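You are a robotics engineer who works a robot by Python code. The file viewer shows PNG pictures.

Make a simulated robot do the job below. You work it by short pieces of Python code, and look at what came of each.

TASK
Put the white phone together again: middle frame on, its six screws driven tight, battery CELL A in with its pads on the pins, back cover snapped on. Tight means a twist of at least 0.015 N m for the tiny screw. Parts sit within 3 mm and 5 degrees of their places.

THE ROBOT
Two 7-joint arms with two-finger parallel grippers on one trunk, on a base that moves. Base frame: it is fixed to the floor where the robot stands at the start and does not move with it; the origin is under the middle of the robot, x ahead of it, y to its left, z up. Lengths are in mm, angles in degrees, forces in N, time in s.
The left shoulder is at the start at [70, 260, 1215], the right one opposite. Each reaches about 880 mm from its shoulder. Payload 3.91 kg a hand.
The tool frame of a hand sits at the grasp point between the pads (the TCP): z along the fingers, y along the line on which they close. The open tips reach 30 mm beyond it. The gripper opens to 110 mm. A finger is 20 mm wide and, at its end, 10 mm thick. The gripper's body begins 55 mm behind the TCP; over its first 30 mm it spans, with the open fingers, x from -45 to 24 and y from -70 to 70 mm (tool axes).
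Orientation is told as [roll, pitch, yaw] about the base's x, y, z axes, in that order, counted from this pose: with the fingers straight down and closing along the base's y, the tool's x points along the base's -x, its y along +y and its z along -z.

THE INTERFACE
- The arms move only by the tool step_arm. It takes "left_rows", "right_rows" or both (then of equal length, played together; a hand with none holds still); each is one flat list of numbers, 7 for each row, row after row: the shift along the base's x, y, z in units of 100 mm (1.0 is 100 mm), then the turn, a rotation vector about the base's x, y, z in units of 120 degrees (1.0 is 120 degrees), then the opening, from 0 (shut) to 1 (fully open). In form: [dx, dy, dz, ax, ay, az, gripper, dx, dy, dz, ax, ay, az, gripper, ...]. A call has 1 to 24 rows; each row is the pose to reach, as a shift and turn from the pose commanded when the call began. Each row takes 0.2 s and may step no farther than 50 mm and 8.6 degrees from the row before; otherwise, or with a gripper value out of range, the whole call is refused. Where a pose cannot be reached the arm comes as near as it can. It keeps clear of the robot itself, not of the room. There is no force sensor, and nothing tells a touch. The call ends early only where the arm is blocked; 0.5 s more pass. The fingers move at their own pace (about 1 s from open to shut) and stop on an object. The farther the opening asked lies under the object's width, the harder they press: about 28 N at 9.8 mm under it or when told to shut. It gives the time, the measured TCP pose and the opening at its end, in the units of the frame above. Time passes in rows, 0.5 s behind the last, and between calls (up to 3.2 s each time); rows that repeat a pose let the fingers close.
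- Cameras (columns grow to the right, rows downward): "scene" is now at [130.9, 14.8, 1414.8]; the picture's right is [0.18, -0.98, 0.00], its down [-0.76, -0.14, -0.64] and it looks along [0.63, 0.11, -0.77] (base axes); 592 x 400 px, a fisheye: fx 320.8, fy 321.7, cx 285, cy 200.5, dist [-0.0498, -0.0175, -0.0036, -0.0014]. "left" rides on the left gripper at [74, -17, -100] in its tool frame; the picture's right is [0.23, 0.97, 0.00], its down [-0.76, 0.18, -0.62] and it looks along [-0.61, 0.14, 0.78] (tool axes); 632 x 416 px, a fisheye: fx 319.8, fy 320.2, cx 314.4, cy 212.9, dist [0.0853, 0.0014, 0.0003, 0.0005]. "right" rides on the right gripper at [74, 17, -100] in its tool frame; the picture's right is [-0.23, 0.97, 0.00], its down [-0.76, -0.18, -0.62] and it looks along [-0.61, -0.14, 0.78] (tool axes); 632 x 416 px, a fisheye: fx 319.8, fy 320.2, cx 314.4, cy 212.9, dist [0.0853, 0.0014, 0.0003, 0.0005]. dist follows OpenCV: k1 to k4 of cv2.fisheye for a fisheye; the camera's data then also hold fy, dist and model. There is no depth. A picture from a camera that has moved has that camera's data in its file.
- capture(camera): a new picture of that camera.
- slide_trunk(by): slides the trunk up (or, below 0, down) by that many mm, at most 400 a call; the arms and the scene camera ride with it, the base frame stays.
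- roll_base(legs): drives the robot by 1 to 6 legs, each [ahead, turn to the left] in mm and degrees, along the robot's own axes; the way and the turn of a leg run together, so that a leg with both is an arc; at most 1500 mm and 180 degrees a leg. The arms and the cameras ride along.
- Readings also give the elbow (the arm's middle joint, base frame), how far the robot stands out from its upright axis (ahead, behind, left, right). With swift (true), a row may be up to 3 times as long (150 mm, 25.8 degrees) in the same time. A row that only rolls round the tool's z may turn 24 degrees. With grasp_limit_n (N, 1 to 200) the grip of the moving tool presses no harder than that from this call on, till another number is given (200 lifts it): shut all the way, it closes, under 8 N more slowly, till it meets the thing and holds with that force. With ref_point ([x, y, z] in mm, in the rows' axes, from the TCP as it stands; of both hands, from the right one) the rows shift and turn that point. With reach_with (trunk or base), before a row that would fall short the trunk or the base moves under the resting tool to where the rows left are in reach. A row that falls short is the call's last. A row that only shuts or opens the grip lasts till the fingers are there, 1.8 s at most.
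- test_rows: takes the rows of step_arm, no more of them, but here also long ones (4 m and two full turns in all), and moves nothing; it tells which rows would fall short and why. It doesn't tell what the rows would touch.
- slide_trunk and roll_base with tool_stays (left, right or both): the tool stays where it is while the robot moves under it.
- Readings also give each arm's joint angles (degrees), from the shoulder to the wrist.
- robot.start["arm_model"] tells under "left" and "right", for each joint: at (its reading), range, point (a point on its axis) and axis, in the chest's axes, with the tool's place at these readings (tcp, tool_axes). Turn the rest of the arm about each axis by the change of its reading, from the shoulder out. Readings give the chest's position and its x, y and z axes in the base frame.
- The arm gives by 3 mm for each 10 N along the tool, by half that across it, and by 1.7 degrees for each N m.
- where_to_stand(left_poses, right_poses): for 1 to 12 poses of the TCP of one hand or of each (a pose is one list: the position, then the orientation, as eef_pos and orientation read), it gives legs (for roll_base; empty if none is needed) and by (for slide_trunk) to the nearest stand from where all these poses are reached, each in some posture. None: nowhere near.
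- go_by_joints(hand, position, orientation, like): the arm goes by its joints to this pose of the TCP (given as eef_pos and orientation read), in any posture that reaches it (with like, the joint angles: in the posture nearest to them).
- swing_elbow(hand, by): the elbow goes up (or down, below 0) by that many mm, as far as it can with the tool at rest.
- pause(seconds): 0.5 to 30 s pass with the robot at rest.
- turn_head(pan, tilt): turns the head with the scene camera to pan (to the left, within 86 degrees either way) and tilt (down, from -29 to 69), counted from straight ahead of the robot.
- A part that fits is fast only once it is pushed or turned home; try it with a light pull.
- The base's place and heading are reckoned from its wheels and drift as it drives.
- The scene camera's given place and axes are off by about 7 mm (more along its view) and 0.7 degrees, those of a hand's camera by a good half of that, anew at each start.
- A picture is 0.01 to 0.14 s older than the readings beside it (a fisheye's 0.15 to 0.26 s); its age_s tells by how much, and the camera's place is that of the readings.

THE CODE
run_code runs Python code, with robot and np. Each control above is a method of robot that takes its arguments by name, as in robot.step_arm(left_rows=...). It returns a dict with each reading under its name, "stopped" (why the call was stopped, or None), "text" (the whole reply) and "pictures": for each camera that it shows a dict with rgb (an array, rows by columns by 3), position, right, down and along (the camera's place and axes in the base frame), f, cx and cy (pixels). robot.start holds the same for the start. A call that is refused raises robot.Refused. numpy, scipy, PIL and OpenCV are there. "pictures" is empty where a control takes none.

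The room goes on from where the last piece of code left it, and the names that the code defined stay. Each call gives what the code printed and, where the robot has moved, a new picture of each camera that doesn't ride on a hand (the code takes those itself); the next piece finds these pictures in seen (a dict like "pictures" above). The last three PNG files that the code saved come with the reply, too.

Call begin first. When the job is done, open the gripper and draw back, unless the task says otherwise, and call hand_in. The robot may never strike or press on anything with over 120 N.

Request:
begin()

```text
The code runs in /workdir/runs/start0.
time: 0.0
left_eef_pos: [469.7, 423.7, 1204.9]
left_orientation: [-0.1, -0.1, 0.0]
left_width: 109.7
left_joint angles: [-24.3, 142.3, 27.9, 100.9, -70.9, 43.5, 133.0]
left_elbow: [220.9, 478.5, 1483.3]
right_eef_pos: [455.7, -34.2, 1171.1]
right_orientation: [0.0, 0.0, 0.0]
right_width: 109.8
right_joint angles: [134.3, 4.7, -109.3, 101.1, -65.8, 40.4, -172.5]
right_elbow: [349.2, -261.0, 1475.1]
trunk travel left (down, up): [-725.0, 215.0]
robot x, y, heading: [0.9, 2.6, -0.2]
stands out: [524.0, 284.0, 563.0, 330.0]
chest position: [0.5, -0.2, 1214.5]
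chest axes: [[1.0, 0.0, -0.0002], [0.0, 1.0, -0.0002], [0.0002, 0.0002, 1.0]]
head pan, tilt: [10.2, 50.3]
at 0 s; pictures: scene
```

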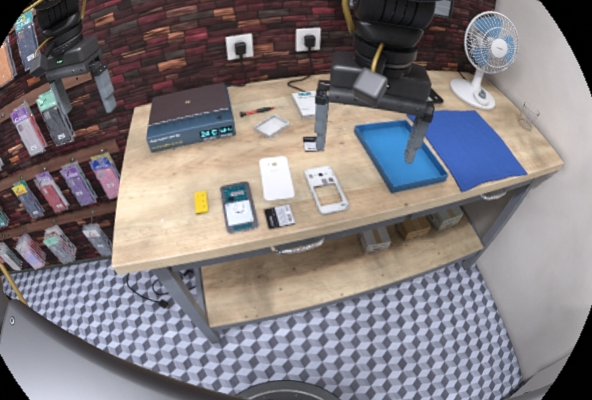

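```python
import numpy as np, cv2, json
from PIL import Image
print(robot.start.keys())
for k,v in robot.start.items():
    if k not in('pictures',): print(k, v)
p=robot.start['pictures']['scene']
print({k:v for k,v in p.items() if k!='rgb'})
im=Image.fromarray(p['rgb']).crop((130,60,480,260)).resize((1400,800),Image.LANCZOS); im.save('a.png')
print([m for m in dir(robot) if not m.startswith('_')])
```

```text
dict_keys(['stopped', 'text', 'time', 'left_eef_pos', 'left_orientation', 'left_width', 'left_joint angles', 'left_elbow', 'right_eef_pos', 'right_orientation', 'right_width', 'right_joint angles', 'right_elbow', 'trunk travel left (down, up)', 'robot x, y, heading', 'stands out', 'chest position', 'chest axes', 'head pan, tilt', 'pictures', 'arm_model'])
stopped None
text time: 0.0
left_eef_pos: [469.7, 423.7, 1204.9]
left_orientation: [-0.1, -0.1, 0.0]
left_width: 109.7
left_joint angles: [-24.3, 142.3, 27.9, 100.9, -70.9, 43.5, 133.0]
left_elbow: [220.9, 478.5, 1483.3]
right_eef_pos: [455.7, -34.2, 1171.1]
right_orientation: [0.0, 0.0, 0.0]
right_width: 109.8
right_joint angles: [134.3, 4.7, -109.3, 101.1, -65.8, 40.4, -172.5]
right_elbow: [349.2, -261.0, 1475.1]
trunk travel left (down, up): [-725.0, 215.0]
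robot x, y, heading: [0.9, 2.6, -0.2]
stands out: [524.0, 284.0, 563.0, 330.0]
chest position: [0.5, -0.2, 1214.5]
chest axes: [[1.0, 0.0, -0.0002], [0.0, 1.0, -0.0002], [0.0002, 0.0002, 1.0]]
head pan, tilt: [10.2, 50.3]
time 0.0
left_eef_pos [469.7, 423.7, 1204.9]
left_orientation [-0.1, -0.1, 0.0]
left_width 109.7
left_joint angles [-24.3, 142.3, 27.9, 100.9, -70.9, 43.5, 133.0]
left_elbow [220.9, 478.5, 1483.3]
right_eef_pos [455.7, -34.2, 1171.1]
right_orientation [0.0, 0.0, 0.0]
right_width 109.8
right_joint angles [134.3, 4.7, -109.3, 101.1, -65.8, 40.4, -172.5]
right_elbow [349.2, -261.0, 1475.1]
trunk travel left (down, up) [-725.0, 215.0]
robot x, y, heading [0.9, 2.6, -0.2]
stands out [524.0, 284.0, 563.0, 330.0]
chest position [0.5, -0.2, 1214.5]
chest axes [[1.0, 0.0, -0.0002], [0.0, 1.0, -0.0002], [0.0002, 0.0002, 1.0]]
head pan, tilt [10.2, 50.3]
arm_model {'left': {'at': [-24.28, 142.3, 27.91, 100.89, -70.92, 43.54, 132.99], 'range': [[-66.0, 170.0], [-23.0, 147.0], [-147.0, 147.0], [2.0, 144.0], [-84.0, 84.0], [-115.0, 115.0], [-172.0, 172.0]], 'point': [[69.8, 187.6, 0.1], [69.8, 259.9, 0.1], [106.7, 329.4, 82.0], [221.5, 479.8, 269.9], [433.0, 385.1, 236.3], [469.4, 424.2, 180.1], [469.4, 424.2, 125.1]], 'axis': [[0.0, -1.0, -0.0002], [0.9116, 0.0001, -0.4111], [-0.3253, -0.6114, -0.7214], [0.2045, 0.6993, -0.6849], [-0.4939, -0.5304, -0.689], [-0.7319, 0.6815, 0.0], [-0.0002, -0.0002, 1.0]], 'slides': [False, False, False, False, False, False, False], 'tcp': [469.4, 424.2, -9.9], 'tool_axes': [[-1.0, -0.0005, -0.0002], [-0.0005, 1.0, 0.0002], [0.0002, 0.0002, -1.0]]}, 'right': {'at': [134.26, 4.71, -109.28, 101.06, -65.77, 40.36, -172.46], 'range': [[-66.0, 170.0], [-23.0, 147.0], [-147.0, 147.0], [2.0, 144.0], [-84.0, 84.0], [-115.0, 115.0], [-172.0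, 172.0]], 'point': [[69.8, -188.0, 0.1], [69.8, -260.4, 0.0], [150.8, -269.7, 79.0], [348.7, -262.3, 257.6], [405.5, -41.2, 205.3], [455.3, -34.6, 146.2], [455.3, -34.6, 91.2]], 'axis': [[0.0, -1.0, -0.0002], [0.6981, 0.0001, -0.716], [0.7136, -0.0821, 0.6957], [-0.6395, 0.329, 0.6948], [0.7552, 0.0999, 0.6478], [-0.1314, 0.9913, 0.0003], [0.0002, 0.0003, -1.0]], 'slides': [False, False, False, False, False, False, False], 'tcp': [455.3, -34.6, -43.8], 'tool_axes': [[-1.0, -0.0001, -0.0002], [-0.0001, 1.0, 0.0003], [0.0002, 0.0003, -1.0]]}}
{'position': array([ 130.9,   14.8, 1414.8]), 'right': array([ 1.766e-01, -9.843e-01,  1.000e-04]), 'down': array([-0.7576, -0.136 , -0.6384]), 'along': array([ 0.6284,  0.1126, -0.7697]), 'f': 320.8, 'cx': 285.0, 'cy': 200.5, 'fy': 321.7, 'dist': array([-0.0498, -0.0175, -0.0036, -0.0014]), 'model': 'fisheye', 'age_s': 0.256}
['Refused', 'start']
at 0 s; pictures: a.png
```

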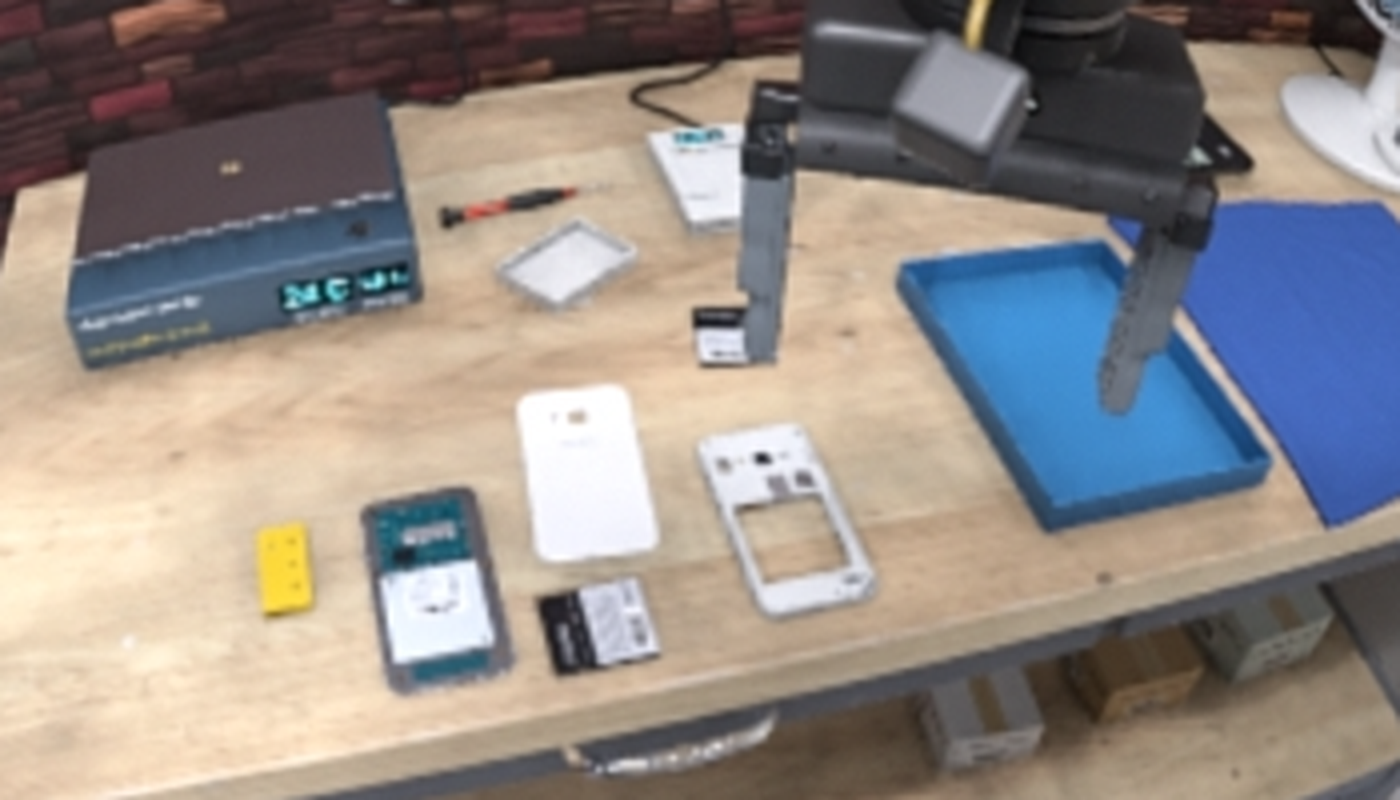

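```python
from scipy.spatial.transform import Rotation as Rot
import time
R0=np.diag([-1.,1,-1])
def ori2R(o): return Rot.from_euler('xyz',o,degrees=True).as_matrix()@R0
def R2ori(R): return Rot.from_matrix(R@R0.T).as_euler('xyz',degrees=True)
def cam(c):
    r=robot.capture(camera=c)
    global last
    p=r['pictures'][c]
    p['read']={k:v for k,v in r.items() if k not in('pictures','text')}
    return p
def Kof(p): return np.array([[p['f'],0,p['cx']],[0,p['fy'],p['cy']],[0,0,1.]])
def Rc(p): return np.array([p['right'],p['down'],p['along']]).T
def ray(p,uv):
    uv=np.array(uv,float).reshape(-1,1,2)
    n=cv2.fisheye.undistortPoints(uv,Kof(p),np.array(p['dist'],float).reshape(4,1)).reshape(-1,2)
    d=np.c_[n,np.ones(len(n))]@Rc(p).T
    return d/np.linalg.norm(d,axis=1)[:,None]
def onz(p,uv,z):
    d=ray(p,uv); o=np.array(p['position'])
    return o+d*((z-o[2])/d[:,2])[:,None]
def proj(p,X):
    X=np.array(X,float).reshape(-1,3)
    Xc=(X-np.array(p['position']))@Rc(p)
    r=np.hypot(Xc[:,0],Xc[:,1]); th=np.arctan2(r,Xc[:,2]); k=p['dist']
    td=th*(1+k[0]*th**2+k[1]*th**4+k[2]*th**6+k[3]*th**8)
    s=td/np.maximum(r,1e-9)
    return np.c_[p['f']*Xc[:,0]*s+p['cx'],p['fy']*Xc[:,1]*s+p['cy']]
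def tri(obs):
    A=np.zeros((3,3));b=np.zeros(3)
    for p,uv in obs:
        d=ray(p,uv)[0];M=np.eye(3)-np.outer(d,d);A+=M;b+=M@np.array(p['position'])
    X=np.linalg.solve(A,b)
    return X,[np.round(proj(p,X)[0]-uv,1) for p,uv in obs]
def show(p,name,box=None,s=2):
    im=Image.fromarray(p['rgb'])
    if box is not None: im=im.crop(box)
    im=im.resize((int(im.width*s),int(im.height*s)),Image.BICUBIC); im.save(name)
np.set_printoptions(precision=2,suppress=True,linewidth=160)
L=cam('left');Rr=cam('right')
show(L,'l.png');show(Rr,'r.png')
print({k:v for k,v in Rr.items() if k!='rgb'})
```

```text
{'position': array([ 382.4,  -17.1, 1271.3]), 'right': array([0.23, 0.97, 0.  ]), 'down': array([ 0.76, -0.18,  0.62]), 'along': array([ 0.61, -0.14, -0.78]), 'f': 319.8, 'cx': 314.4, 'cy': 212.9, 'fy': 320.2, 'dist': array([0.09, 0.  , 0.  , 0.  ]), 'model': 'fisheye', 'age_s': 0.234, 'read': {'stopped': None, 'taken': ''}}
at 0 s; pictures: l.png, r.png
```

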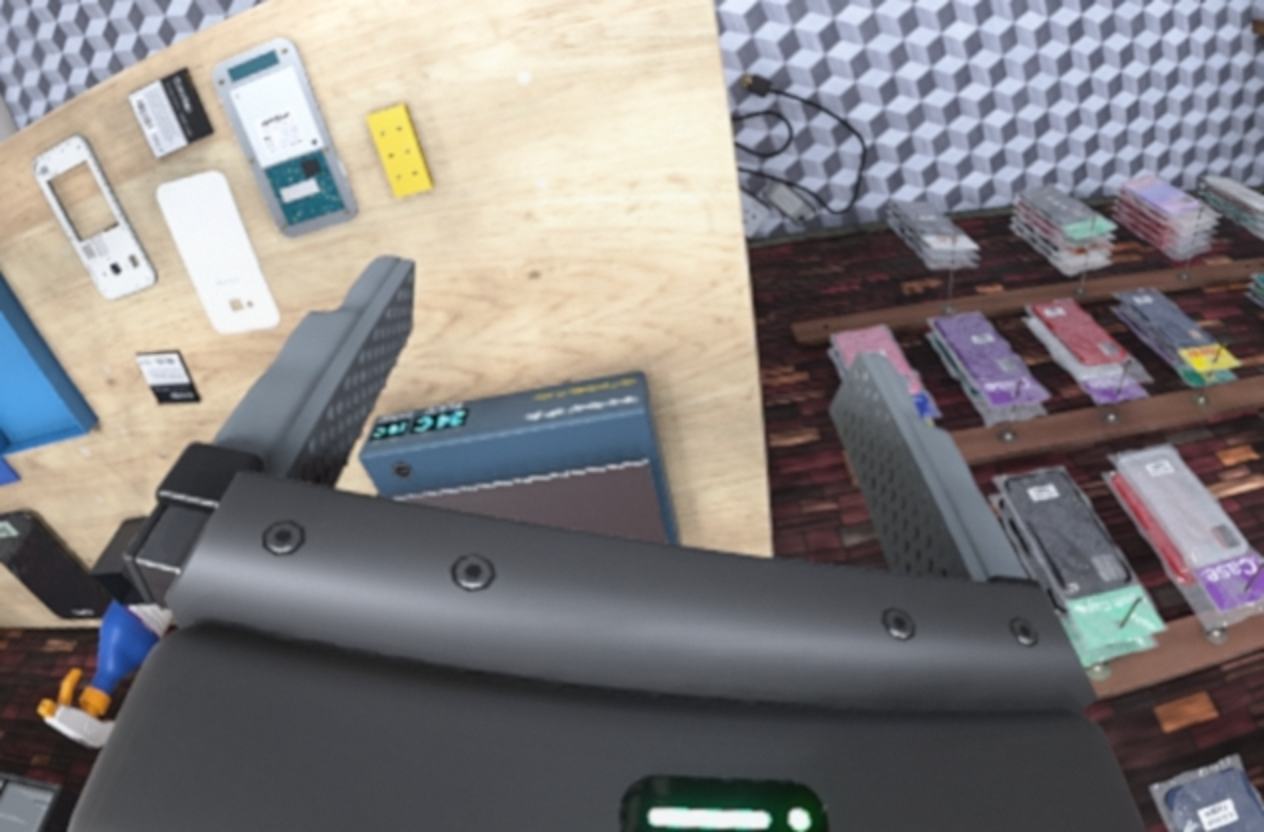

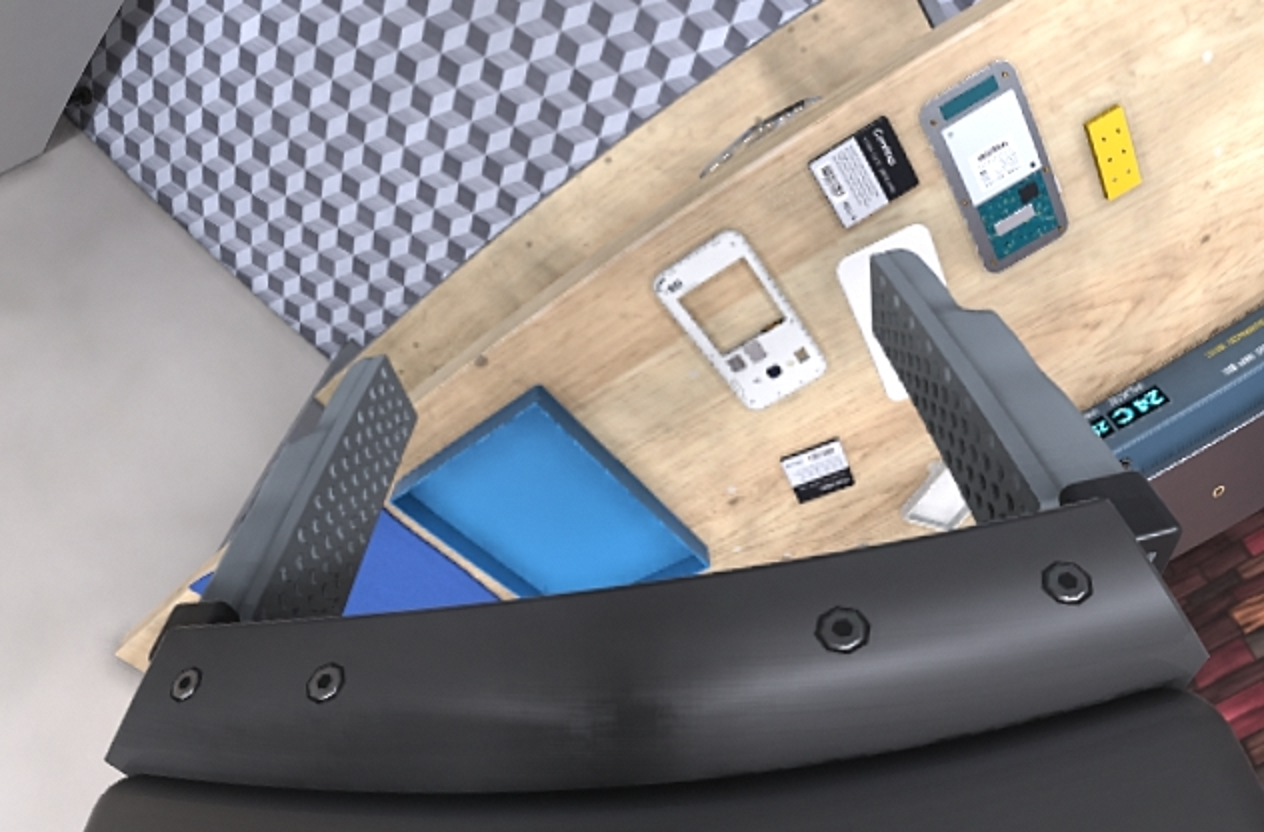

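```python
np.set_printoptions(precision=3,suppress=True,linewidth=160)
S=robot.start['pictures']['scene']
print(L['position'],L['right'],L['down'],L['along'],L['dist'])
def sc(u,v): return np.array([130+u/4-0.5+0.125,60+v/4-.5+0.125])
def h2(u,v): return np.array([u/2-.25,v/2-.25])
pts={'yellow':(sc(285,568),h2(400,150),h2(1113,152)),
'framecam':(sc(763,458),h2(116,268),h2(773,371)),
'chip':(sc(405,556),h2(311,167),h2(1029,191)),
'batB':(None,h2(168,377),h2(818,470)),
'batA':(sc(598,626),h2(171,113),h2(863,171))}
for k,(a,b,c) in pts.items():
    obs=[(p,u) for p,u in zip((S,L,Rr),(a,b,c)) if u is not None]
    print(k,tri(obs))
```

```text
[ 397.1  407.5 1305.4] [-0.228  0.974 -0.001] [0.762 0.179 0.623] [ 0.606  0.142 -0.783] [0.085 0.001 0.    0.001]
yellow (array([528.6  , 279.779, 883.627]), [array([-2.2, -0.3]), array([-1. , -1.1]), array([-2.7,  1.6])])
framecam (array([660.919,  27.173, 878.659]), [array([-0.7,  0.3]), array([-0.2, -0.2]), array([-0.7,  0.9])])
chip (array([550.259, 215.43 , 882.104]), [array([-2.1, -0.4]), array([-0.7, -1.2]), array([-2.7,  1.6])])
batB (array([769.621,  57.993, 877.482]), [array([-0. ,  0.1]), array([-0. , -0.1])])
batA (array([523.586, 100.787, 877.776]), [array([-1.5,  0.5]), array([-0.6, -1.4]), array([-1.2,  2.9])])
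at 0 s; pictures: none, as the robot has not moved
```

```python
ST=dict(robot.start)
CMD={h:[np.array(ST[h+'_eef_pos'],float),ori2R(ST[h+'_orientation']),1.0] for h in('left','right')}
def upd(r):
    global ST
    for k,v in r.items():
        if k not in('pictures',): ST[k]=v
    return r
def pose(h): return np.array(ST[h+'_eef_pos'],float),ori2R(ST[h+'_orientation'])
def resync(h):
    p,R=pose(h);CMD[h][0]=p;CMD[h][1]=R
def mkrows(h,wps):
    p0,Rz,g=CMD[h];rows=[]
    for p,R,gg in wps:
        rows+=list((np.array(p)-p0)/100)+list(Rot.from_matrix(R@Rz.T).as_rotvec(degrees=True)/120)+[float(gg)]
    return [float(x) for x in rows]
def play(h,wps,quiet=False,**kw):
    r=None
    for i in range(0,len(wps),24):
        ch=wps[i:i+24]
        r=upd(robot.step_arm(**{h+'_rows':mkrows(h,ch)},**kw))
        CMD[h]=[np.array(ch[-1][0],float),ch[-1][1],ch[-1][2]]
        if r['stopped']:
            print('STOPPED',r['stopped']);print(r['text']);resync(h);break
    if not quiet: rep(h)
    return r
def rep(h):
    p,R=pose(h)
    print(h,'t',ST['time'],'pos',p,'ori',ST[h+'_orientation'],'w',ST[h+'_width'],'err',np.round(p-CMD[h][0],2),np.round(Rot.from_matrix(R@CMD[h][1].T).as_rotvec(degrees=True),2),'J',ST[h+'_joint angles'])
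def interp(a,b,v=30,w=7,nmin=1):
    p0,Ra,g0=a;p1,Rb,g1=b
    rv=Rot.from_matrix(Rb@Ra.T).as_rotvec(degrees=True)
    n=int(max(nmin,np.ceil(np.linalg.norm(p1-p0)/v),np.ceil(np.linalg.norm(rv)/w)))
    return [(p0+(p1-p0)*i/n,Rot.from_rotvec(rv*i/n,degrees=True).as_matrix()@Ra,g1) for i in range(1,n+1)]
def move(h,p=None,R=None,g=None,d=None,v=30,w=7,hold=0,quiet=False,**kw):
    a=CMD[h]
    p=a[0] if p is None else np.array(p,float)
    if d is not None: p=p+np.array(d,float)
    R=a[1] if R is None else (ori2R(R) if np.ndim(R)==1 else R)
    g=a[2] if g is None else g
    wps=interp(a,(p,R,g),v,w); wps+= [wps[-1]]*hold
    return play(h,wps,quiet,**kw)
def test(h,p,R):
    R=ori2R(R) if np.ndim(R)==1 else R
    wps=interp(CMD[h],(np.array(p,float),R,CMD[h][2]),45,8)
    if len(wps)>24: wps=interp(CMD[h],(np.array(p,float),R,CMD[h][2]),1e4,1e4,20)
    r=robot.test_rows(**{h+'_rows':mkrows(h,wps)});print(r['text'])
PICS=[]
def snap(h):
    p=cam(h);p['tcp'],p['R']=pose(h) if h!='scene' else (None,None);p['cam']=h;p['id']=len(PICS);p['w']=ST.get(h+'_width');PICS.append(p);return p
r=move('right',[600,60,1030],[0,0,0])
print(r['text'])
a=snap('right');show(a,'a.png')
```

```text
right t 2.1 pos [ 590.2   54.  1039. ] ori [0.0, 0.1, 0.0] w 109.8 err [-9.8 -6.   9. ] [0.  0.1 0. ] J [120.5, -20.9, -143.2, 63.6, -36.5, 51.3, -173.6]
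time: 2.1
left_eef_pos: [469.5, 423.4, 1205.1]
left_orientation: [-0.1, -0.1, 0.0]
left_width: 109.7
left_joint angles: [-24.4, 142.2, 27.9, 101.0, -70.8, 43.4, 133.1]
left_elbow: [220.9, 478.5, 1483.3]
right_eef_pos: [590.2, 54.0, 1039.0]
right_orientation: [0.0, 0.1, 0.0]
right_width: 109.8
right_joint angles: [120.5, -20.9, -143.2, 63.6, -36.5, 51.3, -173.6]
right_elbow: [380.5, -107.1, 1369.2]
right hand out of reach, approached as far as the arm can: row 8 (row 8: the arm would meet the robot's body; short by 15.0 mm and 0.0 degrees)
right joints allow a turn about the tool's z of: [360.0, 0.0]
trunk travel left (down, up): [-725.0, 215.0]
robot x, y, heading: [0.9, 2.6, -0.2]
stands out: [637.0, 284.0, 563.0, 334.0]
chest position: [-0.4, -0.6, 1215.7]
chest axes: [[1.0, 0.0, 0.0002], [0.0, 1.0, 0.0001], [-0.0002, -0.0001, 1.0]]
head pan, tilt: [10.2, 50.3]
at 2 s; pictures: scene, a.png
```

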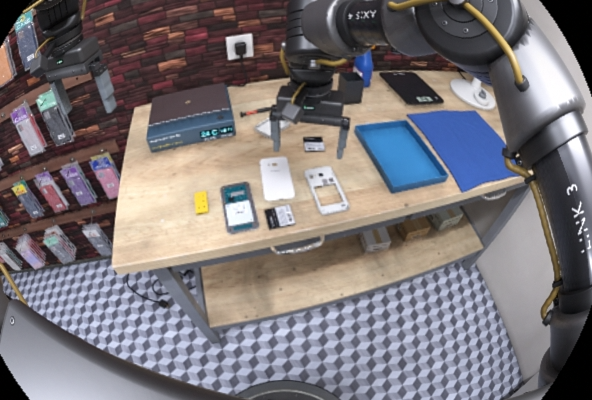

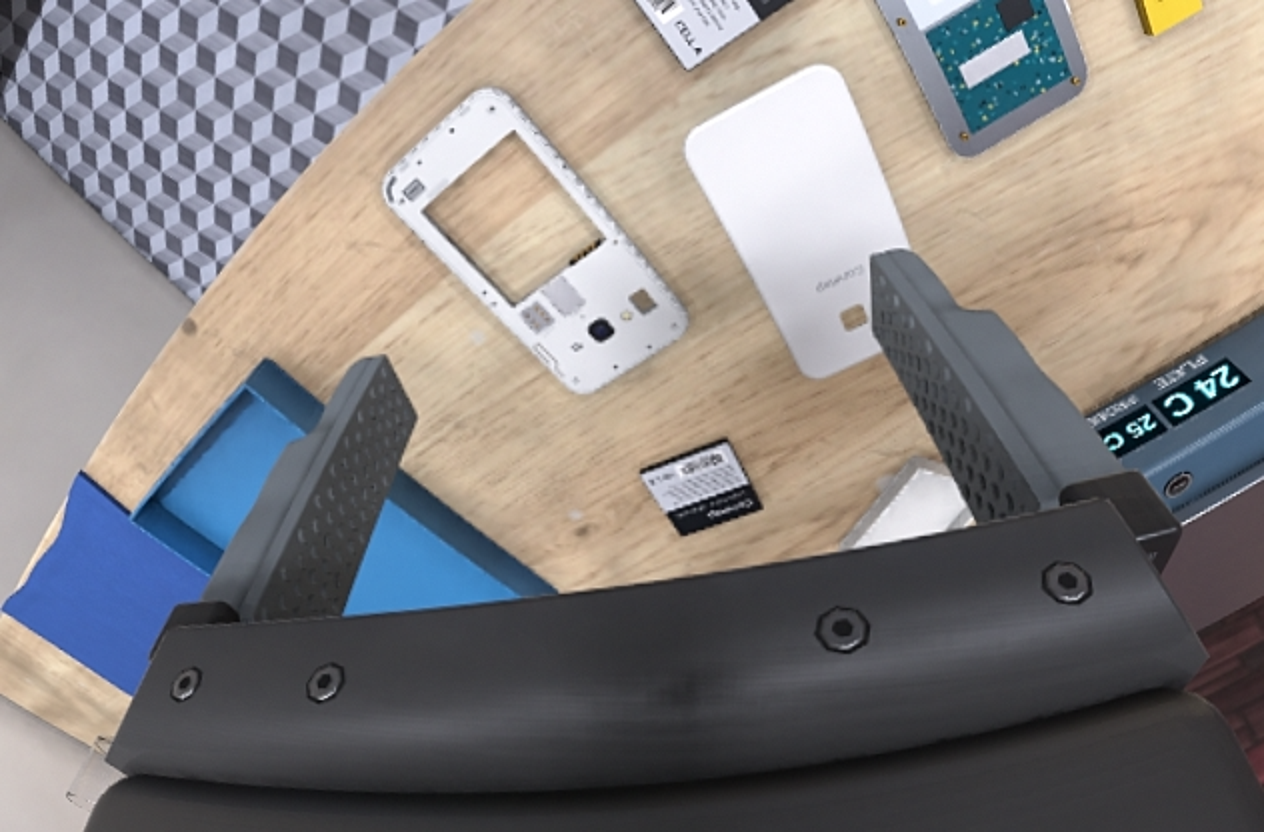

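```python
resync('right')
from PIL import ImageDraw
def ortho(p,c,size,res,z,name=None,grid=None,ang=0):
    # top-down: image up=+x, image right=-y ; c centre (x,y), size (h,w) mm, res mm/px
    H=int(size[0]/res);W=int(size[1]/res)
    ii,jj=np.mgrid[0:H,0:W]
    a=-(ii-H/2)*res;b=-(jj-W/2)*res
    ca,sa=np.cos(np.radians(ang)),np.sin(np.radians(ang))
    X=np.c_[(c[0]+a*ca-b*sa).ravel(),(c[1]+a*sa+b*ca).ravel(),np.full(H*W,z)]
    uv=proj(p,X).astype(np.float32)
    img=cv2.remap(p['rgb'],uv[:,0].reshape(H,W),uv[:,1].reshape(H,W),cv2.INTER_CUBIC)
    if name:
        im=Image.fromarray(img)
        if grid:
            d=ImageDraw.Draw(im)
            c0=c if ang==0 else (0,0)
            for x in np.arange(np.ceil((c0[0]-size[0]/2)/grid)*grid,c0[0]+size[0]/2,grid):
                i=H/2-(x-c0[0])/res;d.line([(0,i),(12,i)],fill=(255,0,0));d.text((14,i-5),'%g'%x,fill=(255,0,0))
                for y in np.arange(np.ceil((c0[1]-size[1]/2)/grid)*grid,c0[1]+size[1]/2,grid):
                    j=W/2-(y-c0[1])/res;d.line([(j-2,i),(j+2,i)],fill=(255,0,0));d.line([(j,i-2),(j,i+2)],fill=(255,0,0))
            for y in np.arange(np.ceil((c0[1]-size[1]/2)/grid)*grid,c0[1]+size[1]/2,grid):
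                j=W/2-(y-c0[1])/res;d.line([(j,0),(j,12)],fill=(255,0,0));d.text((j-8,14),'%g'%y,fill=(255,0,0))
        im.save(name)
    return img
ortho(S,(750,-50),(900,1400),1,876,'o.png',100);
AM=robot.start['arm_model']
def fk(h,q,full=False):
    m=AM[h];T=np.eye(4);pts=[]
    for i in range(7):
        ax=np.array(m['axis'][i]);ax=ax/np.linalg.norm(ax);pt=np.array(m['point'][i])
        pts.append(T[:3,:3]@pt+T[:3,3])
        Ri=Rot.from_rotvec(ax*(q[i]-m['at'][i]),degrees=True).as_matrix()
        Ti=np.eye(4);Ti[:3,:3]=Ri;Ti[:3,3]=pt-Ri@pt;T=T@Ti
    p=T[:3,:3]@np.array(m['tcp'])+T[:3,3];R=T[:3,:3]@np.array(m['tool_axes']).T
    return (p,R,np.array(pts)) if full else (p,R)
print(fk('right',ST['right_joint angles'])[0]+ST['chest position'],ST['right_eef_pos'])
print(fk('right',[0,0,0,0,0,0,0],True))
print(fk('left',[0,0,0,0,0,0,0],True))
```

```text
[ 589.334   53.018 1039.151] [590.2, 54.0, 1039.0]
(array([  69.867, -260.11 , -877.938]), array([[-1., -0.,  0.],
       [-0.,  1.,  0.],
       [-0.,  0., -1.]]), array([[  69.8  , -188.   ,    0.1  ],
       [  69.739, -260.4  ,    0.145],
       [  69.787, -260.339, -113.382],
       [ 100.84 , -260.209, -378.246],
       [  69.79 , -260.207, -610.372],
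       [  69.825, -260.16 , -687.938],
       [  69.855, -260.123, -742.938]]))
(array([  69.869,  259.957, -877.943]), array([[-1.,  0.,  0.],
       [ 0.,  1.,  0.],
       [-0.,  0., -1.]]), array([[  69.8  ,  187.6  ,    0.1  ],
       [  69.806,  259.9  ,    0.101],
       [  69.794,  259.845, -113.475],
       [ 100.872,  259.935, -378.314],
       [  69.837,  259.938, -610.404],
       [  69.858,  259.947, -687.943],
       [  69.88 ,  259.957, -742.943]]))
at 2 s; pictures: o.png
```

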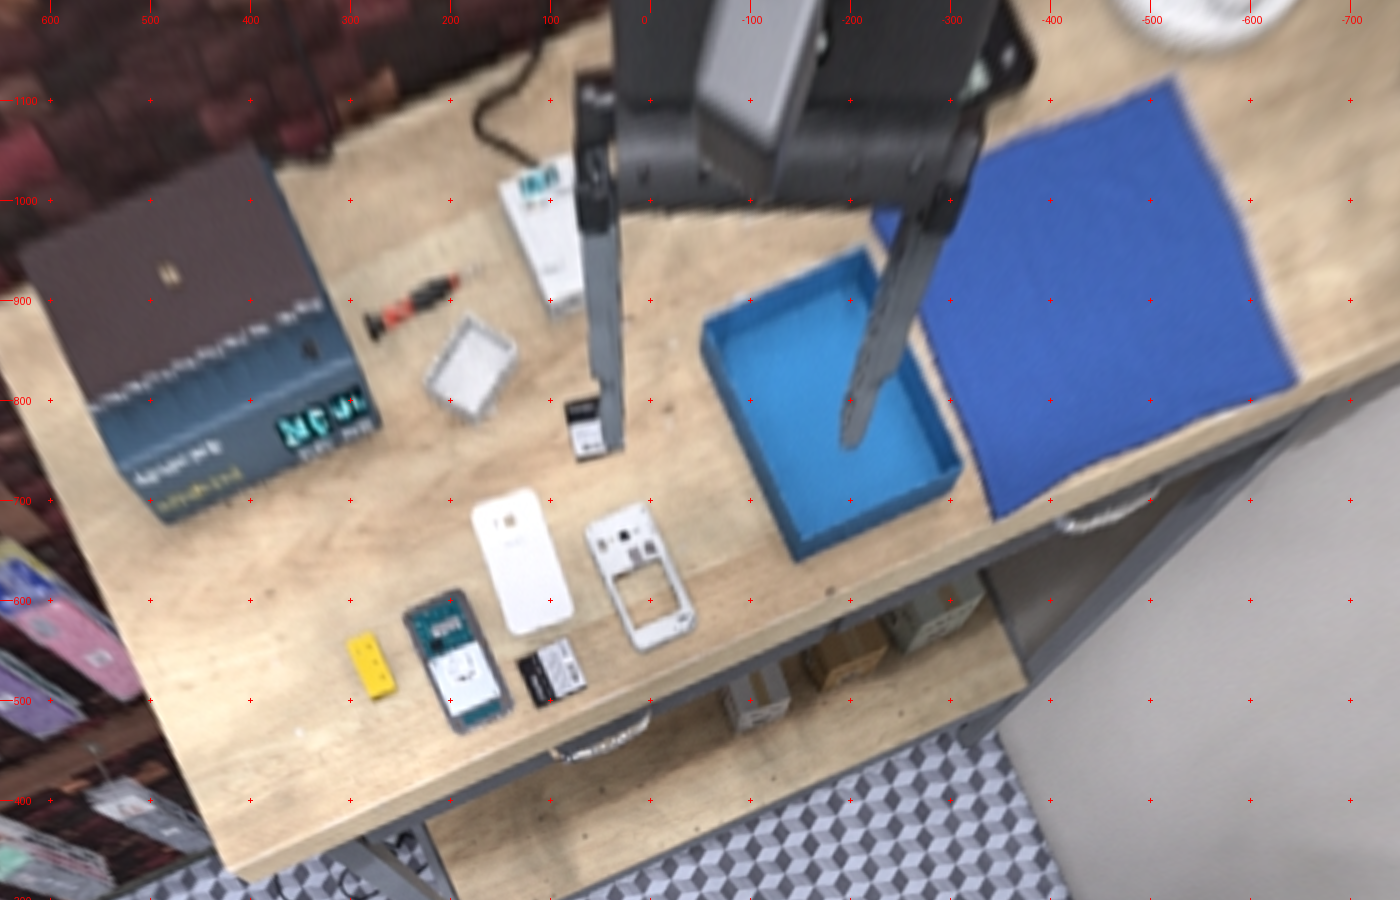

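```python
r=move('right',[470,-60,1170],[0,0,0])
r=upd(robot.roll_base(legs=[[0,24]]));print(r['text'])
resync('left');resync('right')
def axes0(h):
    m=AM[h];T=np.eye(3);out=[]
    for i in range(7):
        ax=np.array(m['axis'][i]);ax/=np.linalg.norm(ax);out.append(T@ax)
        T=T@Rot.from_rotvec(ax*(0-m['at'][i]),degrees=True).as_matrix()
    return np.array(out)
print(axes0('right'));print(axes0('left'))
```

```text
right t 4.2 pos [ 470.5  -59.9 1172.8] ori [0.1, -0.1, 0.0] w 109.8 err [0.5 0.1 2.8] [ 0.1 -0.1  0. ] J [146.5, 1.4, -132.0, 103.8, -38.0, 46.3, -167.1]
time: 6.6
left_eef_pos: [254.6, 579.5, 1205.4]
left_orientation: [0.0, 0.0, 24.1]
left_width: 109.7
left_joint angles: [-24.3, 142.3, 27.9, 100.8, -70.9, 43.5, 132.9]
left_elbow: [5.8, 529.4, 1483.8]
right_eef_pos: [453.8, 137.5, 1172.4]
right_orientation: [0.0, 0.0, 24.2]
right_width: 109.8
right_joint angles: [146.4, 1.4, -131.9, 103.8, -38.0, 46.4, -167.1]
right_elbow: [370.9, -100.5, 1516.5]
trunk travel left (down, up): [-725.0, 215.0]
robot x, y, heading: [1.6, 2.8, 24.1]
stands out: [524.0, 284.0, 562.0, 332.0]
chest position: [0.5, -0.4, 1216.0]
chest axes: [[0.9124, 0.4092, -0.0003], [-0.4092, 0.9124, 0.0004], [0.0004, -0.0002, 1.0]]
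head pan, tilt: [10.2, 50.3]
[[ 0. -1. -0.]
 [-1. -0. -0.]
 [ 0.  0. -1.]
 [ 0. -1. -0.]
 [-1. -0. -0.]
 [ 0. -1. -0.]
 [ 0.  0. -1.]]
[[ 0. -1. -0.]
 [ 1.  0.  0.]
 [-0. -0.  1.]
 [-0. -1. -0.]
 [ 1.  0.  0.]
 [ 0. -1. -0.]
 [-0. -0.  1.]]
at 7 s; pictures: scene
```

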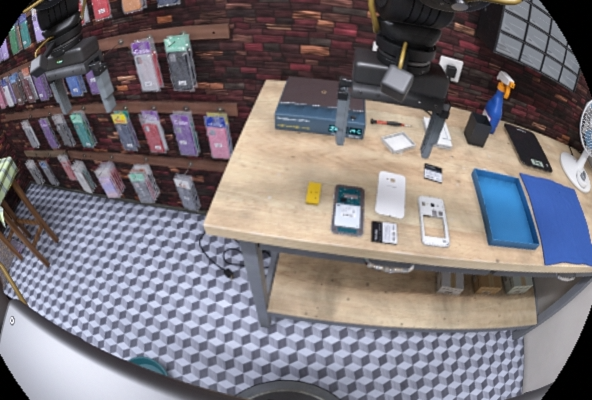

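```python
r=upd(robot.roll_base(legs=[[100,0]]));print(r['text'])
WA=24.1
RW=Rot.from_euler('z',WA,degrees=True).as_matrix()   # base = RW @ work
def pose(h): return RW.T@np.array(ST[h+'_eef_pos'],float),RW.T@ori2R(ST[h+'_orientation'])
def mkrows(h,wps):
    p0,Rz,g=CMD[h];rows=[]
    for p,R,gg in wps:
        rows+=list(RW@(np.array(p)-p0)/100)+list(RW@Rot.from_matrix(R@Rz.T).as_rotvec(degrees=True)/120)+[float(gg)]
    return [float(x) for x in rows]
def toW(p):
    p=dict(p)
    for k in('position','right','down','along'): p[k]=RW.T@np.array(p[k],float)
    return p
def cam(c): return toW(robot.capture(camera=c)['pictures'][c])
def rep(h):
    p,R=pose(h)
    print(h,'t',ST['time'],'pos',np.round(p,1),'ori',np.round(R2ori(R),1),'w',ST[h+'_width'],'err',np.round(p-CMD[h][0],2),np.round(Rot.from_matrix(R@CMD[h][1].T).as_rotvec(degrees=True),2),'J',ST[h+'_joint angles'])
def play(h,wps,quiet=False,**kw):
    r=None
    for i in range(0,len(wps),24):
        ch=wps[i:i+24]
        r=upd(robot.step_arm(**{h+'_rows':mkrows(h,ch)},**kw))
        CMD[h]=[np.array(ch[-1][0],float),ch[-1][1],ch[-1][2]]
        if r['stopped'] or 'out of reach' in r['text']:
            print('STOPPED',r['stopped']);print([l for l in r['text'].split('\n') if 'reach' in l or 'block' in l or 'stop' in l]);resync(h);r['bad']=True;break
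    if not quiet: rep(h)
    return r
def goj(h,p,R,like=None):
    R=ori2R(R) if np.ndim(R)==1 else R
    kw={} if like is None else {'like':[float(x) for x in like]}
    r=upd(robot.go_by_joints(hand=h,position=[float(x) for x in RW@np.array(p,float)],orientation=[float(x) for x in R2ori(RW@R)],**kw))
    if r['stopped']: print(r['text'])
    resync(h);rep(h);return r
def chest():
    return RW.T@np.array(ST['chest position']),RW.T@np.array(ST['chest axes']).T
from scipy.optimize import least_squares
def ik(h,p,R,q0,cz=None,wq=0.02):
    R=ori2R(R) if np.ndim(R)==1 else R
    c,Rch=chest()
    if cz is not None: c=np.array([c[0],c[1],cz])
    pl=Rch.T@(np.array(p)-c);Rl=Rch.T@R
    rg=np.array(AM[h]['range']);mid=rg.mean(1);hw=(rg[:,1]-rg[:,0])/2
    def f(q):
        a,b=fk(h,q)
        return np.r_[a-pl,3*Rot.from_matrix(b@Rl.T).as_rotvec(degrees=True),wq*(q-q0)*.2,0.5*((q-mid)/hw)**4]
    s=least_squares(f,np.clip(q0,rg[:,0]+1,rg[:,1]-1),bounds=(rg[:,0],rg[:,1]))
    el=fk(h,s.x,True)[2][3]
    return np.round(s.x,1),round(np.linalg.norm(s.fun[:6]),2),np.round(Rch@el+c)
resync('left');resync('right');rep('left');rep('right');print(chest())
for cz in(1215,1300,1400):
  for p in([565,-33,910],[597,40,980],[520,-120,910],[575,-235,910]):
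    print(cz,p,ik('right',p,[0,0,0],np.array([20,30,0,90,0,-70,0.]),cz))
```

```text
time: 8.2
left_eef_pos: [350.7, 621.3, 1203.2]
left_orientation: [0.1, 0.2, 24.1]
left_width: 109.7
left_joint angles: [-24.4, 142.3, 27.9, 100.8, -70.9, 43.5, 132.9]
left_elbow: [98.9, 569.0, 1487.3]
right_eef_pos: [546.0, 178.1, 1170.6]
right_orientation: [0.0, 0.3, 24.1]
right_width: 109.8
right_joint angles: [146.4, 1.4, -132.0, 103.8, -38.0, 46.5, -167.1]
right_elbow: [459.4, -64.4, 1518.2]
trunk travel left (down, up): [-725.0, 215.0]
robot x, y, heading: [89.5, 38.5, 24.1]
stands out: [528.0, 284.0, 563.0, 331.0]
chest position: [92.7, 41.8, 1214.3]
chest axes: [[0.9139, 0.406, -0.0029], [-0.406, 0.9139, -0.0003], [0.0025, 0.0015, 1.0]]
head pan, tilt: [10.2, 50.3]
left t 8.2 pos [ 573.8  423.9 1203.2] ori [ 0.1  0.2 -0. ] w 109.7 err [0. 0. 0.] [0. 0. 0.] J [-24.4, 142.3, 27.9, 100.8, -70.9, 43.5, 132.9]
right t 8.2 pos [ 571.1  -60.4 1170.6] ori [-0.   0.3 -0. ] w 109.8 err [0. 0. 0.] [0. 0. 0.] J [146.4, 1.4, -132.0, 103.8, -38.0, 46.5, -167.1]
(array([ 101.688,    0.304, 1214.3  ]), array([[ 1.   ,  0.003,  0.003],
       [-0.003,  1.   ,  0.   ],
       [-0.003, -0.   ,  1.   ]]))
1215 [565, -33, 910] (array([  18.3,  -10.2,  -28.5,  112.3,    0. , -115. ,   30. ]), np.float64(63.48), array([ 312., -179.,  872.]))
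1215 [597, 40, 980] (array([  30.1,  -19.5,  -30.1,  100.7,   -0. , -115. ,   35.2]), np.float64(76.1), array([ 370., -120.,  924.]))
1215 [520, -120, 910] (array([   7. ,   -2.7,  -21.9,  129.8,    0.1, -115. ,   21.9]), np.float64(76.17), array([ 244., -231.,  844.]))
1215 [575, -235, 910] (array([  12.3,   -0.8,   -3.7,  123.8,    0. , -115. ,    3.6]), np.float64(72.64), array([ 280., -253.,  852.]))
1300 [565, -33, 910] (array([  17.7,   -9.9,  -28.6,  100.9,   -0. , -115. ,   30. ]), np.float64(21.67), array([ 308., -181.,  955.]))
1300 [597, 40, 980] (array([  27.9,  -18.2,  -30.8,   91.9,   -0. , -115. ,   35.2]), np.float64(36.87), array([ 360., -127.,  999.]))
1300 [520, -120, 910] (array([   6.4,   -2.5,  -21.9,  118.2,    0. , -115. ,   21.9]), np.float64(34.68), array([ 241., -232.,  928.]))
1300 [575, -235, 910] (array([  11.6,   -0.7,   -3.7,  112.3,    0. , -115. ,    3.6]), np.float64(31.16), array([ 276., -254.,  935.]))
1400 [565, -33, 910] (array([  17.2,   -7.5,  -34.2,   86.4,   13.7, -105.1,   21.4]), np.float64(0.0), array([ 305., -194., 1051.]))
1400 [597, 40, 980] (array([  27.9,  -15.3,  -38.6,   79. ,   17.7, -110.8,   23.9]), np.float64(0.0), array([ 360., -142., 1093.]))
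1400 [520, -120, 910] (array([   7.5,    0.3,  -27.4,  102.6,   11. , -109.3,   16.6]), np.float64(0.0), array([ 247., -248., 1028.]))
1400 [575, -235, 910] (array([  11.2,    1.4,   -8.1,   97.1,    9.4, -108.1,   -1.4]), np.float64(0.0), array([ 273., -265., 1034.]))
at 8 s; pictures: scene
```

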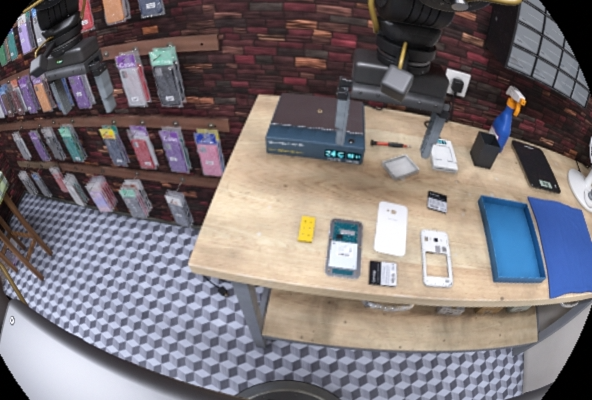

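```python
def ikbest(h,p,R,cz=None,n=12,seed=0):
    rg=np.array(AM[h]['range']);mid=rg.mean(1);hw=(rg[:,1]-rg[:,0])/2
    rs=np.random.RandomState(seed);out=[]
    for i in range(n):
        q0=mid+hw*rs.uniform(-.7,.7,7)
        q,e,el=ik(h,p,R,q0,cz,wq=0)
        if e<1: out.append((round(float(np.min(hw-np.abs(q-mid))),1),q,el))
    out.sort(key=lambda t:-t[0])
    res=[]
    for o in out:
        if all(np.abs(o[1]-r[1]).max()>15 for r in res): res.append(o)
    return res
for cz in(1215,1300):
  for p in([565,-33,910],[597,40,990],[575,-235,910]):
    print(cz,p)
    for o in ikbest('right',p,[0,0,0],cz,8): print('   ',o)
```

```text
1215 [565, -33, 910]
    (3.4, array([ 106.8,   -0.9, -123.5,  102.7,  -53.8,    9.3, -168.6]), array([ 538., -230., 1307.]))
1215 [597, 40, 990]
    (3.7, array([ 117.4,  -11.4, -124.5,   88.9,  -50.1,   27.4, -168.3]), array([ 504., -161., 1367.]))
1215 [575, -235, 910]
    (3.0, array([ 101.4,   32.1, -116.7,  113.4,  -67.3,    0.7,  169. ]), array([ 502., -439., 1267.]))
1300 [565, -33, 910]
    (0.0, array([  97.1,   -3.5, -129.6,   96. ,  -49.6,    3.1, -172. ]), array([ 547., -214., 1326.]))
1300 [597, 40, 990]
    (1.0, array([ 106. ,  -12.6, -126.4,   85.1,  -51.2,   18.5, -171. ]), array([ 526., -154., 1381.]))
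1300 [575, -235, 910]
    (9.6, array([  87.3,   31.9, -113. ,  105.7,  -66.9,   -8.8,  162.4]), array([ 506., -437., 1271.]))
at 8 s; pictures: none, as the robot has not moved
```

```python
def fam(h,p,R,cz=None,vals=range(-140,141,20)):
    R=ori2R(R) if np.ndim(R)==1 else R
    c,Rch=chest()
    if cz is not None: c=np.array([c[0],c[1],cz])
    pl=Rch.T@(np.array(p)-c);Rl=Rch.T@R
    rg=np.array(AM[h]['range']);mid=rg.mean(1);hw=(rg[:,1]-rg[:,0])/2
    out=[]
    for j3 in vals:
        for s0 in ([20,30,90,0,-70,0],[90,40,90,-50,0,150],[0,110,90,-60,0,90],[0,110,90,60,0,-90]):
            def f(x):
                q=np.r_[x[:2],j3,x[2:]];a,b=fk(h,q)
                return np.r_[a-pl,3*Rot.from_matrix(b@Rl.T).as_rotvec(degrees=True)]
            s=least_squares(f,np.array(s0,float),method='lm',max_nfev=200)
            q=np.r_[s.x[:2],j3,s.x[2:]];q=(q+180)%360-180
            mg=np.min((hw-np.abs(q-mid))[:6])
            if s.cost<.1 and mg>-5 and not any(np.abs(q-o).max()<1 for o in out):
                out.append(q);print('  ',np.round(q),'mg',round(mg),'el',np.round(Rch@fk(h,q,True)[2][3]+c))
for cz in (1215,1330,1425):
    print(cz);fam('right',[565,-33,960],[0,0,0],cz)
```

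```text
1215
   [ 124.   -9. -140.  107.  -30.   19. -160.] mg 7 el [ 491. -183. 1404.]
   [ 112.    1. -120.  105.  -56.   14. -168.] mg 24 el [ 528. -239. 1343.]
   [  99.    5. -100.  102.  -79.    7. -173.] mg 5 el [ 547. -265. 1267.]
1330
   [ 106.   -9. -140.   99.  -36.    8. -165.] mg 7 el [ 534. -183. 1407.]
   [  95.    0. -120.   97.  -60.    1. -175.] mg 23 el [ 549. -236. 1344.]
   [  82.    5. -100.   93.  -80.   -9.  178.] mg 4 el [ 546. -261. 1272.]
1425
   [  91.   -8. -140.   88.  -40.    2. -173.] mg 7 el [ 542. -186. 1404.]
   [  81.   -0. -120.   85.  -59.   -7.  176.] mg 23 el [ 541. -232. 1348.]
   [  70.    4. -100.   81.  -76.  -18.  167.] mg 8 el [ 525. -254. 1288.]
   [  30.   -2.  -60.   83.   68. -116.  -10.] mg -1 el [ 371. -219. 1105.]
   [  20.   -6.  -40.   89.   26. -110.   15.] mg 5 el [ 321. -203. 1081.]
   [  16.  -13.  -20.   90.  -20. -110.   41.] mg 5 el [ 296. -165. 1079.]
   [  17.  -22.    0.   84.  -61. -115.   65.] mg 0 el [ 303. -117. 1099.]
at 8 s; pictures: none, as the robot has not moved
```

```python
move('right',[570,-60,1100],[0,0,-90],w=8)
move('right',[560,-40,1000],[0,0,-180],w=8)
a=snap('right');show(a,'a.png')
move('right',[545,-35,935],[0,0,-180])
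b=snap('right');show(b,'b.png')
```

```text
right t 11.1 pos [ 568.1  -60.5 1102.2] ori [ -0.2  -0.1 -90.1] w 109.8 err [-1.91 -0.55  2.2 ] [-0.1  0.2 -0.1] J [132.9, 4.7, -122.2, 106.8, -51.2, 33.5, -78.6]
right t 13.9 pos [ 556.7  -40.4 1002.4] ori [ -0.2  -0.4 179.9] w 109.8 err [-3.29 -0.45  2.4 ] [ 0.2  0.4 -0.1] J [116.2, 3.3, -116.5, 107.4, -58.6, 18.2, 13.0]
right t 15.0 pos [542.8 -35.4 938. ] ori [  -0.2   -0.5 -179.9] w 109.8 err [-2.25 -0.41  3.  ] [0.2 0.5 0.1] J [108.7, 1.2, -119.0, 108.1, -57.2, 9.7, 14.7]
at 15 s; pictures: scene, a.png, b.png
```

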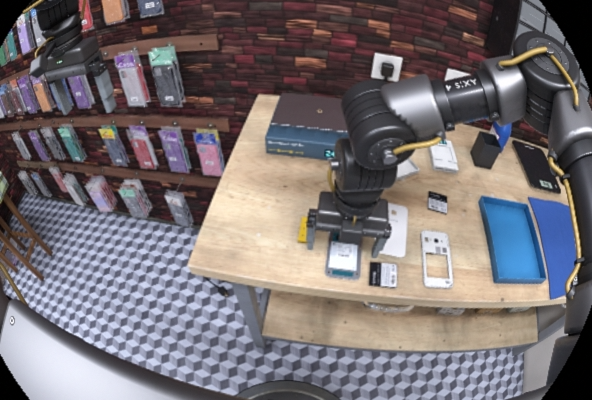

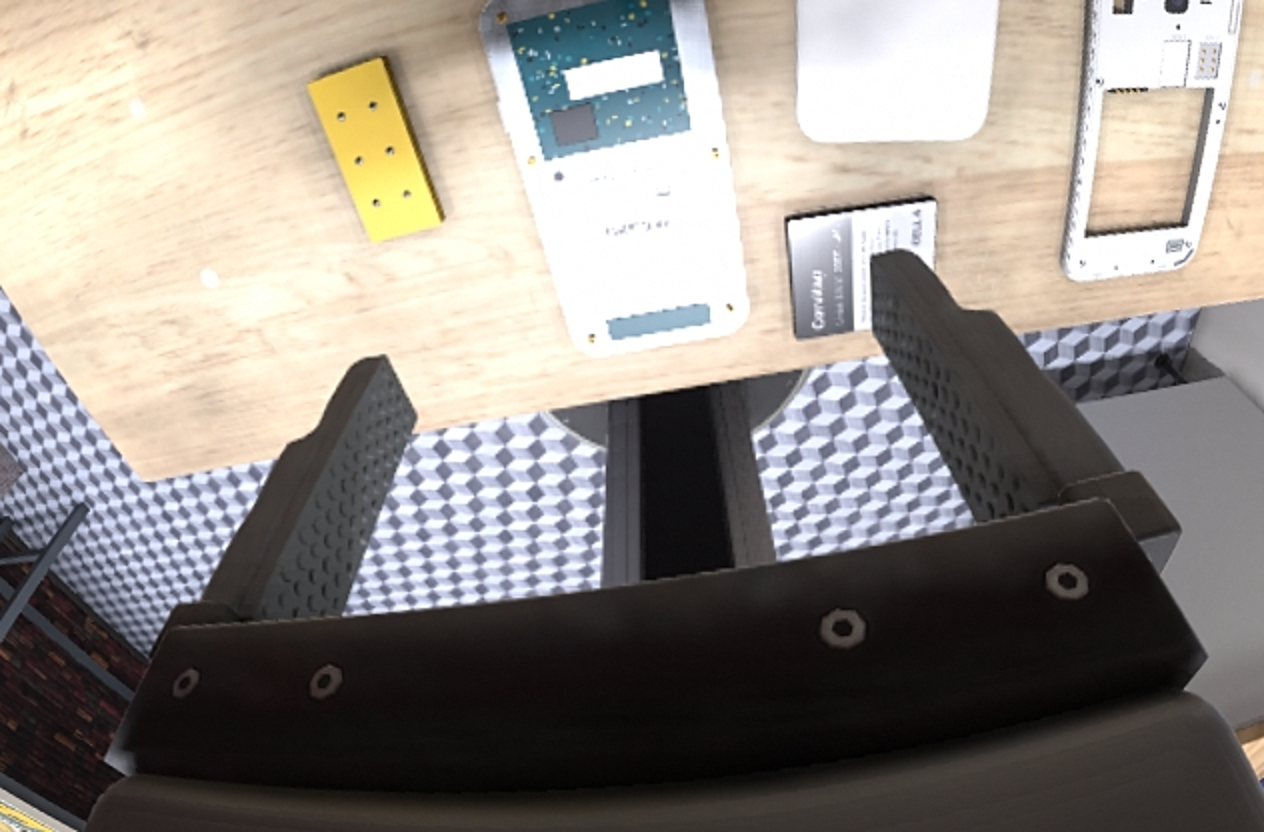

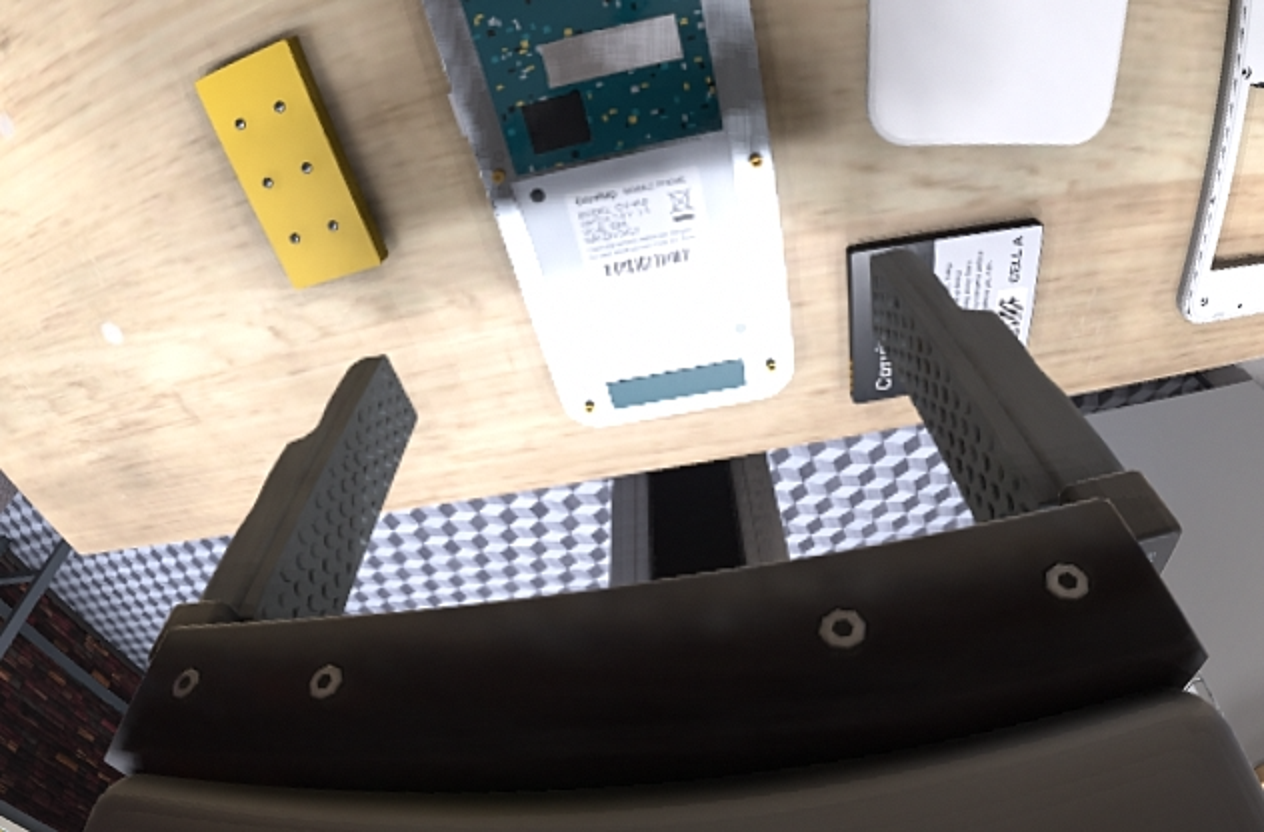

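```python
print(chest())
resync('right')
for q in PICS[1:]:
    print(q['R'].T@(q['position']-q['tcp']),q['R'].T@Rc(q))
CAL=[]
poses=[([590,10,950],[0,0,-180]),([600,-60,950],[0,0,-150]),([580,-90,960],[0,0,-110]),([570,-100,980],[0,0,-70]),
([590,-120,960],[0,15,-180]),([600,-190,950],[0,0,-180]),([590,-200,950],[0,0,-230]),([580,-100,970],[0,0,-270]),([560,-20,960],[0,0,-240]),([590,-20,960],[12,-12,-190])]
for p_,o_ in poses:
    move('right',p_,o_,w=8,hold=1);CAL.append(snap('right'))
W_=Image.new('RGB',(632*3,416*4))
for i,q in enumerate(CAL): W_.paste(Image.fromarray(q['rgb']),(632*(i%3),416*(i//3)))
W_.save('m.png')
```

```text
(array([  98.104,    0.374, 1216.   ]), array([[ 1.   ,  0.002,  0.   ],
       [-0.002,  1.   ,  0.   ],
       [-0.   , -0.   ,  1.   ]]))
[ 75.595  17.637 -98.692] [[-0.227 -0.761 -0.607]
 [ 0.974 -0.178 -0.141]
 [-0.001 -0.623  0.782]]
[  73.271   17.622 -100.905] [[-0.228 -0.762 -0.606]
 [ 0.974 -0.179 -0.141]
 [-0.001 -0.623  0.783]]
right t 16.2 pos [589.    8.7 949.8] ori [  0.4   0.1 179.6] w 109.8 err [-1.03 -1.34 -0.2 ] [-0.4 -0.1 -0.4] J [109.1, -5.8, -119.9, 92.6, -57.6, 17.4, 8.7]
right t 17.7 pos [598.7 -59.  948. ] ori [   0.3    0.3 -150.2] w 109.8 err [-1.31  0.99 -2.  ] [-0.11 -0.41 -0.2 ] J [112.8, 1.8, -127.1, 100.1, -50.9, 16.2, -23.5]
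right t 19.4 pos [579.7 -90.8 958.6] ori [   0.4    0.3 -110. ] w 109.8 err [-0.26 -0.84 -1.4 ] [ 0.15 -0.48 -0.  ] J [115.3, 6.8, -127.3, 108.2, -50.5, 13.6, -62.1]
right t 20.9 pos [ 568.8 -100.   978.4] ori [  0.1   0.3 -70.1] w 109.8 err [-1.24  0.04 -1.6 ] [ 0.32  0.01 -0.1 ] J [118.3, 8.6, -126.9, 111.6, -50.4, 15.1, -100.8]
right t 24.3 pos [ 588.6 -121.9  958.7] ori [  0.   15.2 179.8] w 109.8 err [-1.36 -1.88 -1.3 ] [-0.  -0.2 -0.2] J [111.6, 12.8, -121.2, 118.1, -60.5, -7.9, 11.5]
right t 25.5 pos [ 599.3 -189.7  950.1] ori [ -0.2   0.1 180. ] w 109.8 err [-0.74  0.27  0.1 ] [ 0.2 -0.1  0. ] J [110.9, 22.3, -124.6, 108.9, -59.1, 10.0, -6.6]
right t 27.4 pos [ 589.3 -200.5  949.4] ori [  0.1   0.1 129.6] w 109.8 err [-0.71 -0.5  -0.6 ] [-0.14  0.01 -0.4 ] J [108.2, 25.4, -120.3, 110.8, -63.8, 7.7, 43.1]
right t 29.1 pos [ 579.2 -102.   966.8] ori [ 0.1  0.2 90. ] w 109.8 err [-0.76 -2.01 -3.2 ] [-0.2  0.1 -0. ] J [107.0, 13.0, -112.0, 107.3, -68.3, 10.7, 93.1]
right t 30.4 pos [560.6 -19.7 956.8] ori [  0.4   0.4 119.7] w 109.8 err [ 0.61  0.27 -3.2 ] [-0.55  0.15 -0.3 ] J [106.8, 0.5, -112.6, 102.0, -65.2, 12.1, 71.0]
right t 32.5 pos [588.9 -19.8 959.2] ori [ 12.1 -11.7 169.9] w 109.8 err [-1.05  0.19 -0.8 ] [-0.15 -0.28 -0.08] J [110.2, -11.5, -127.5, 79.7, -63.4, 40.0, 6.1]
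at 33 s; pictures: scene, m.png
```

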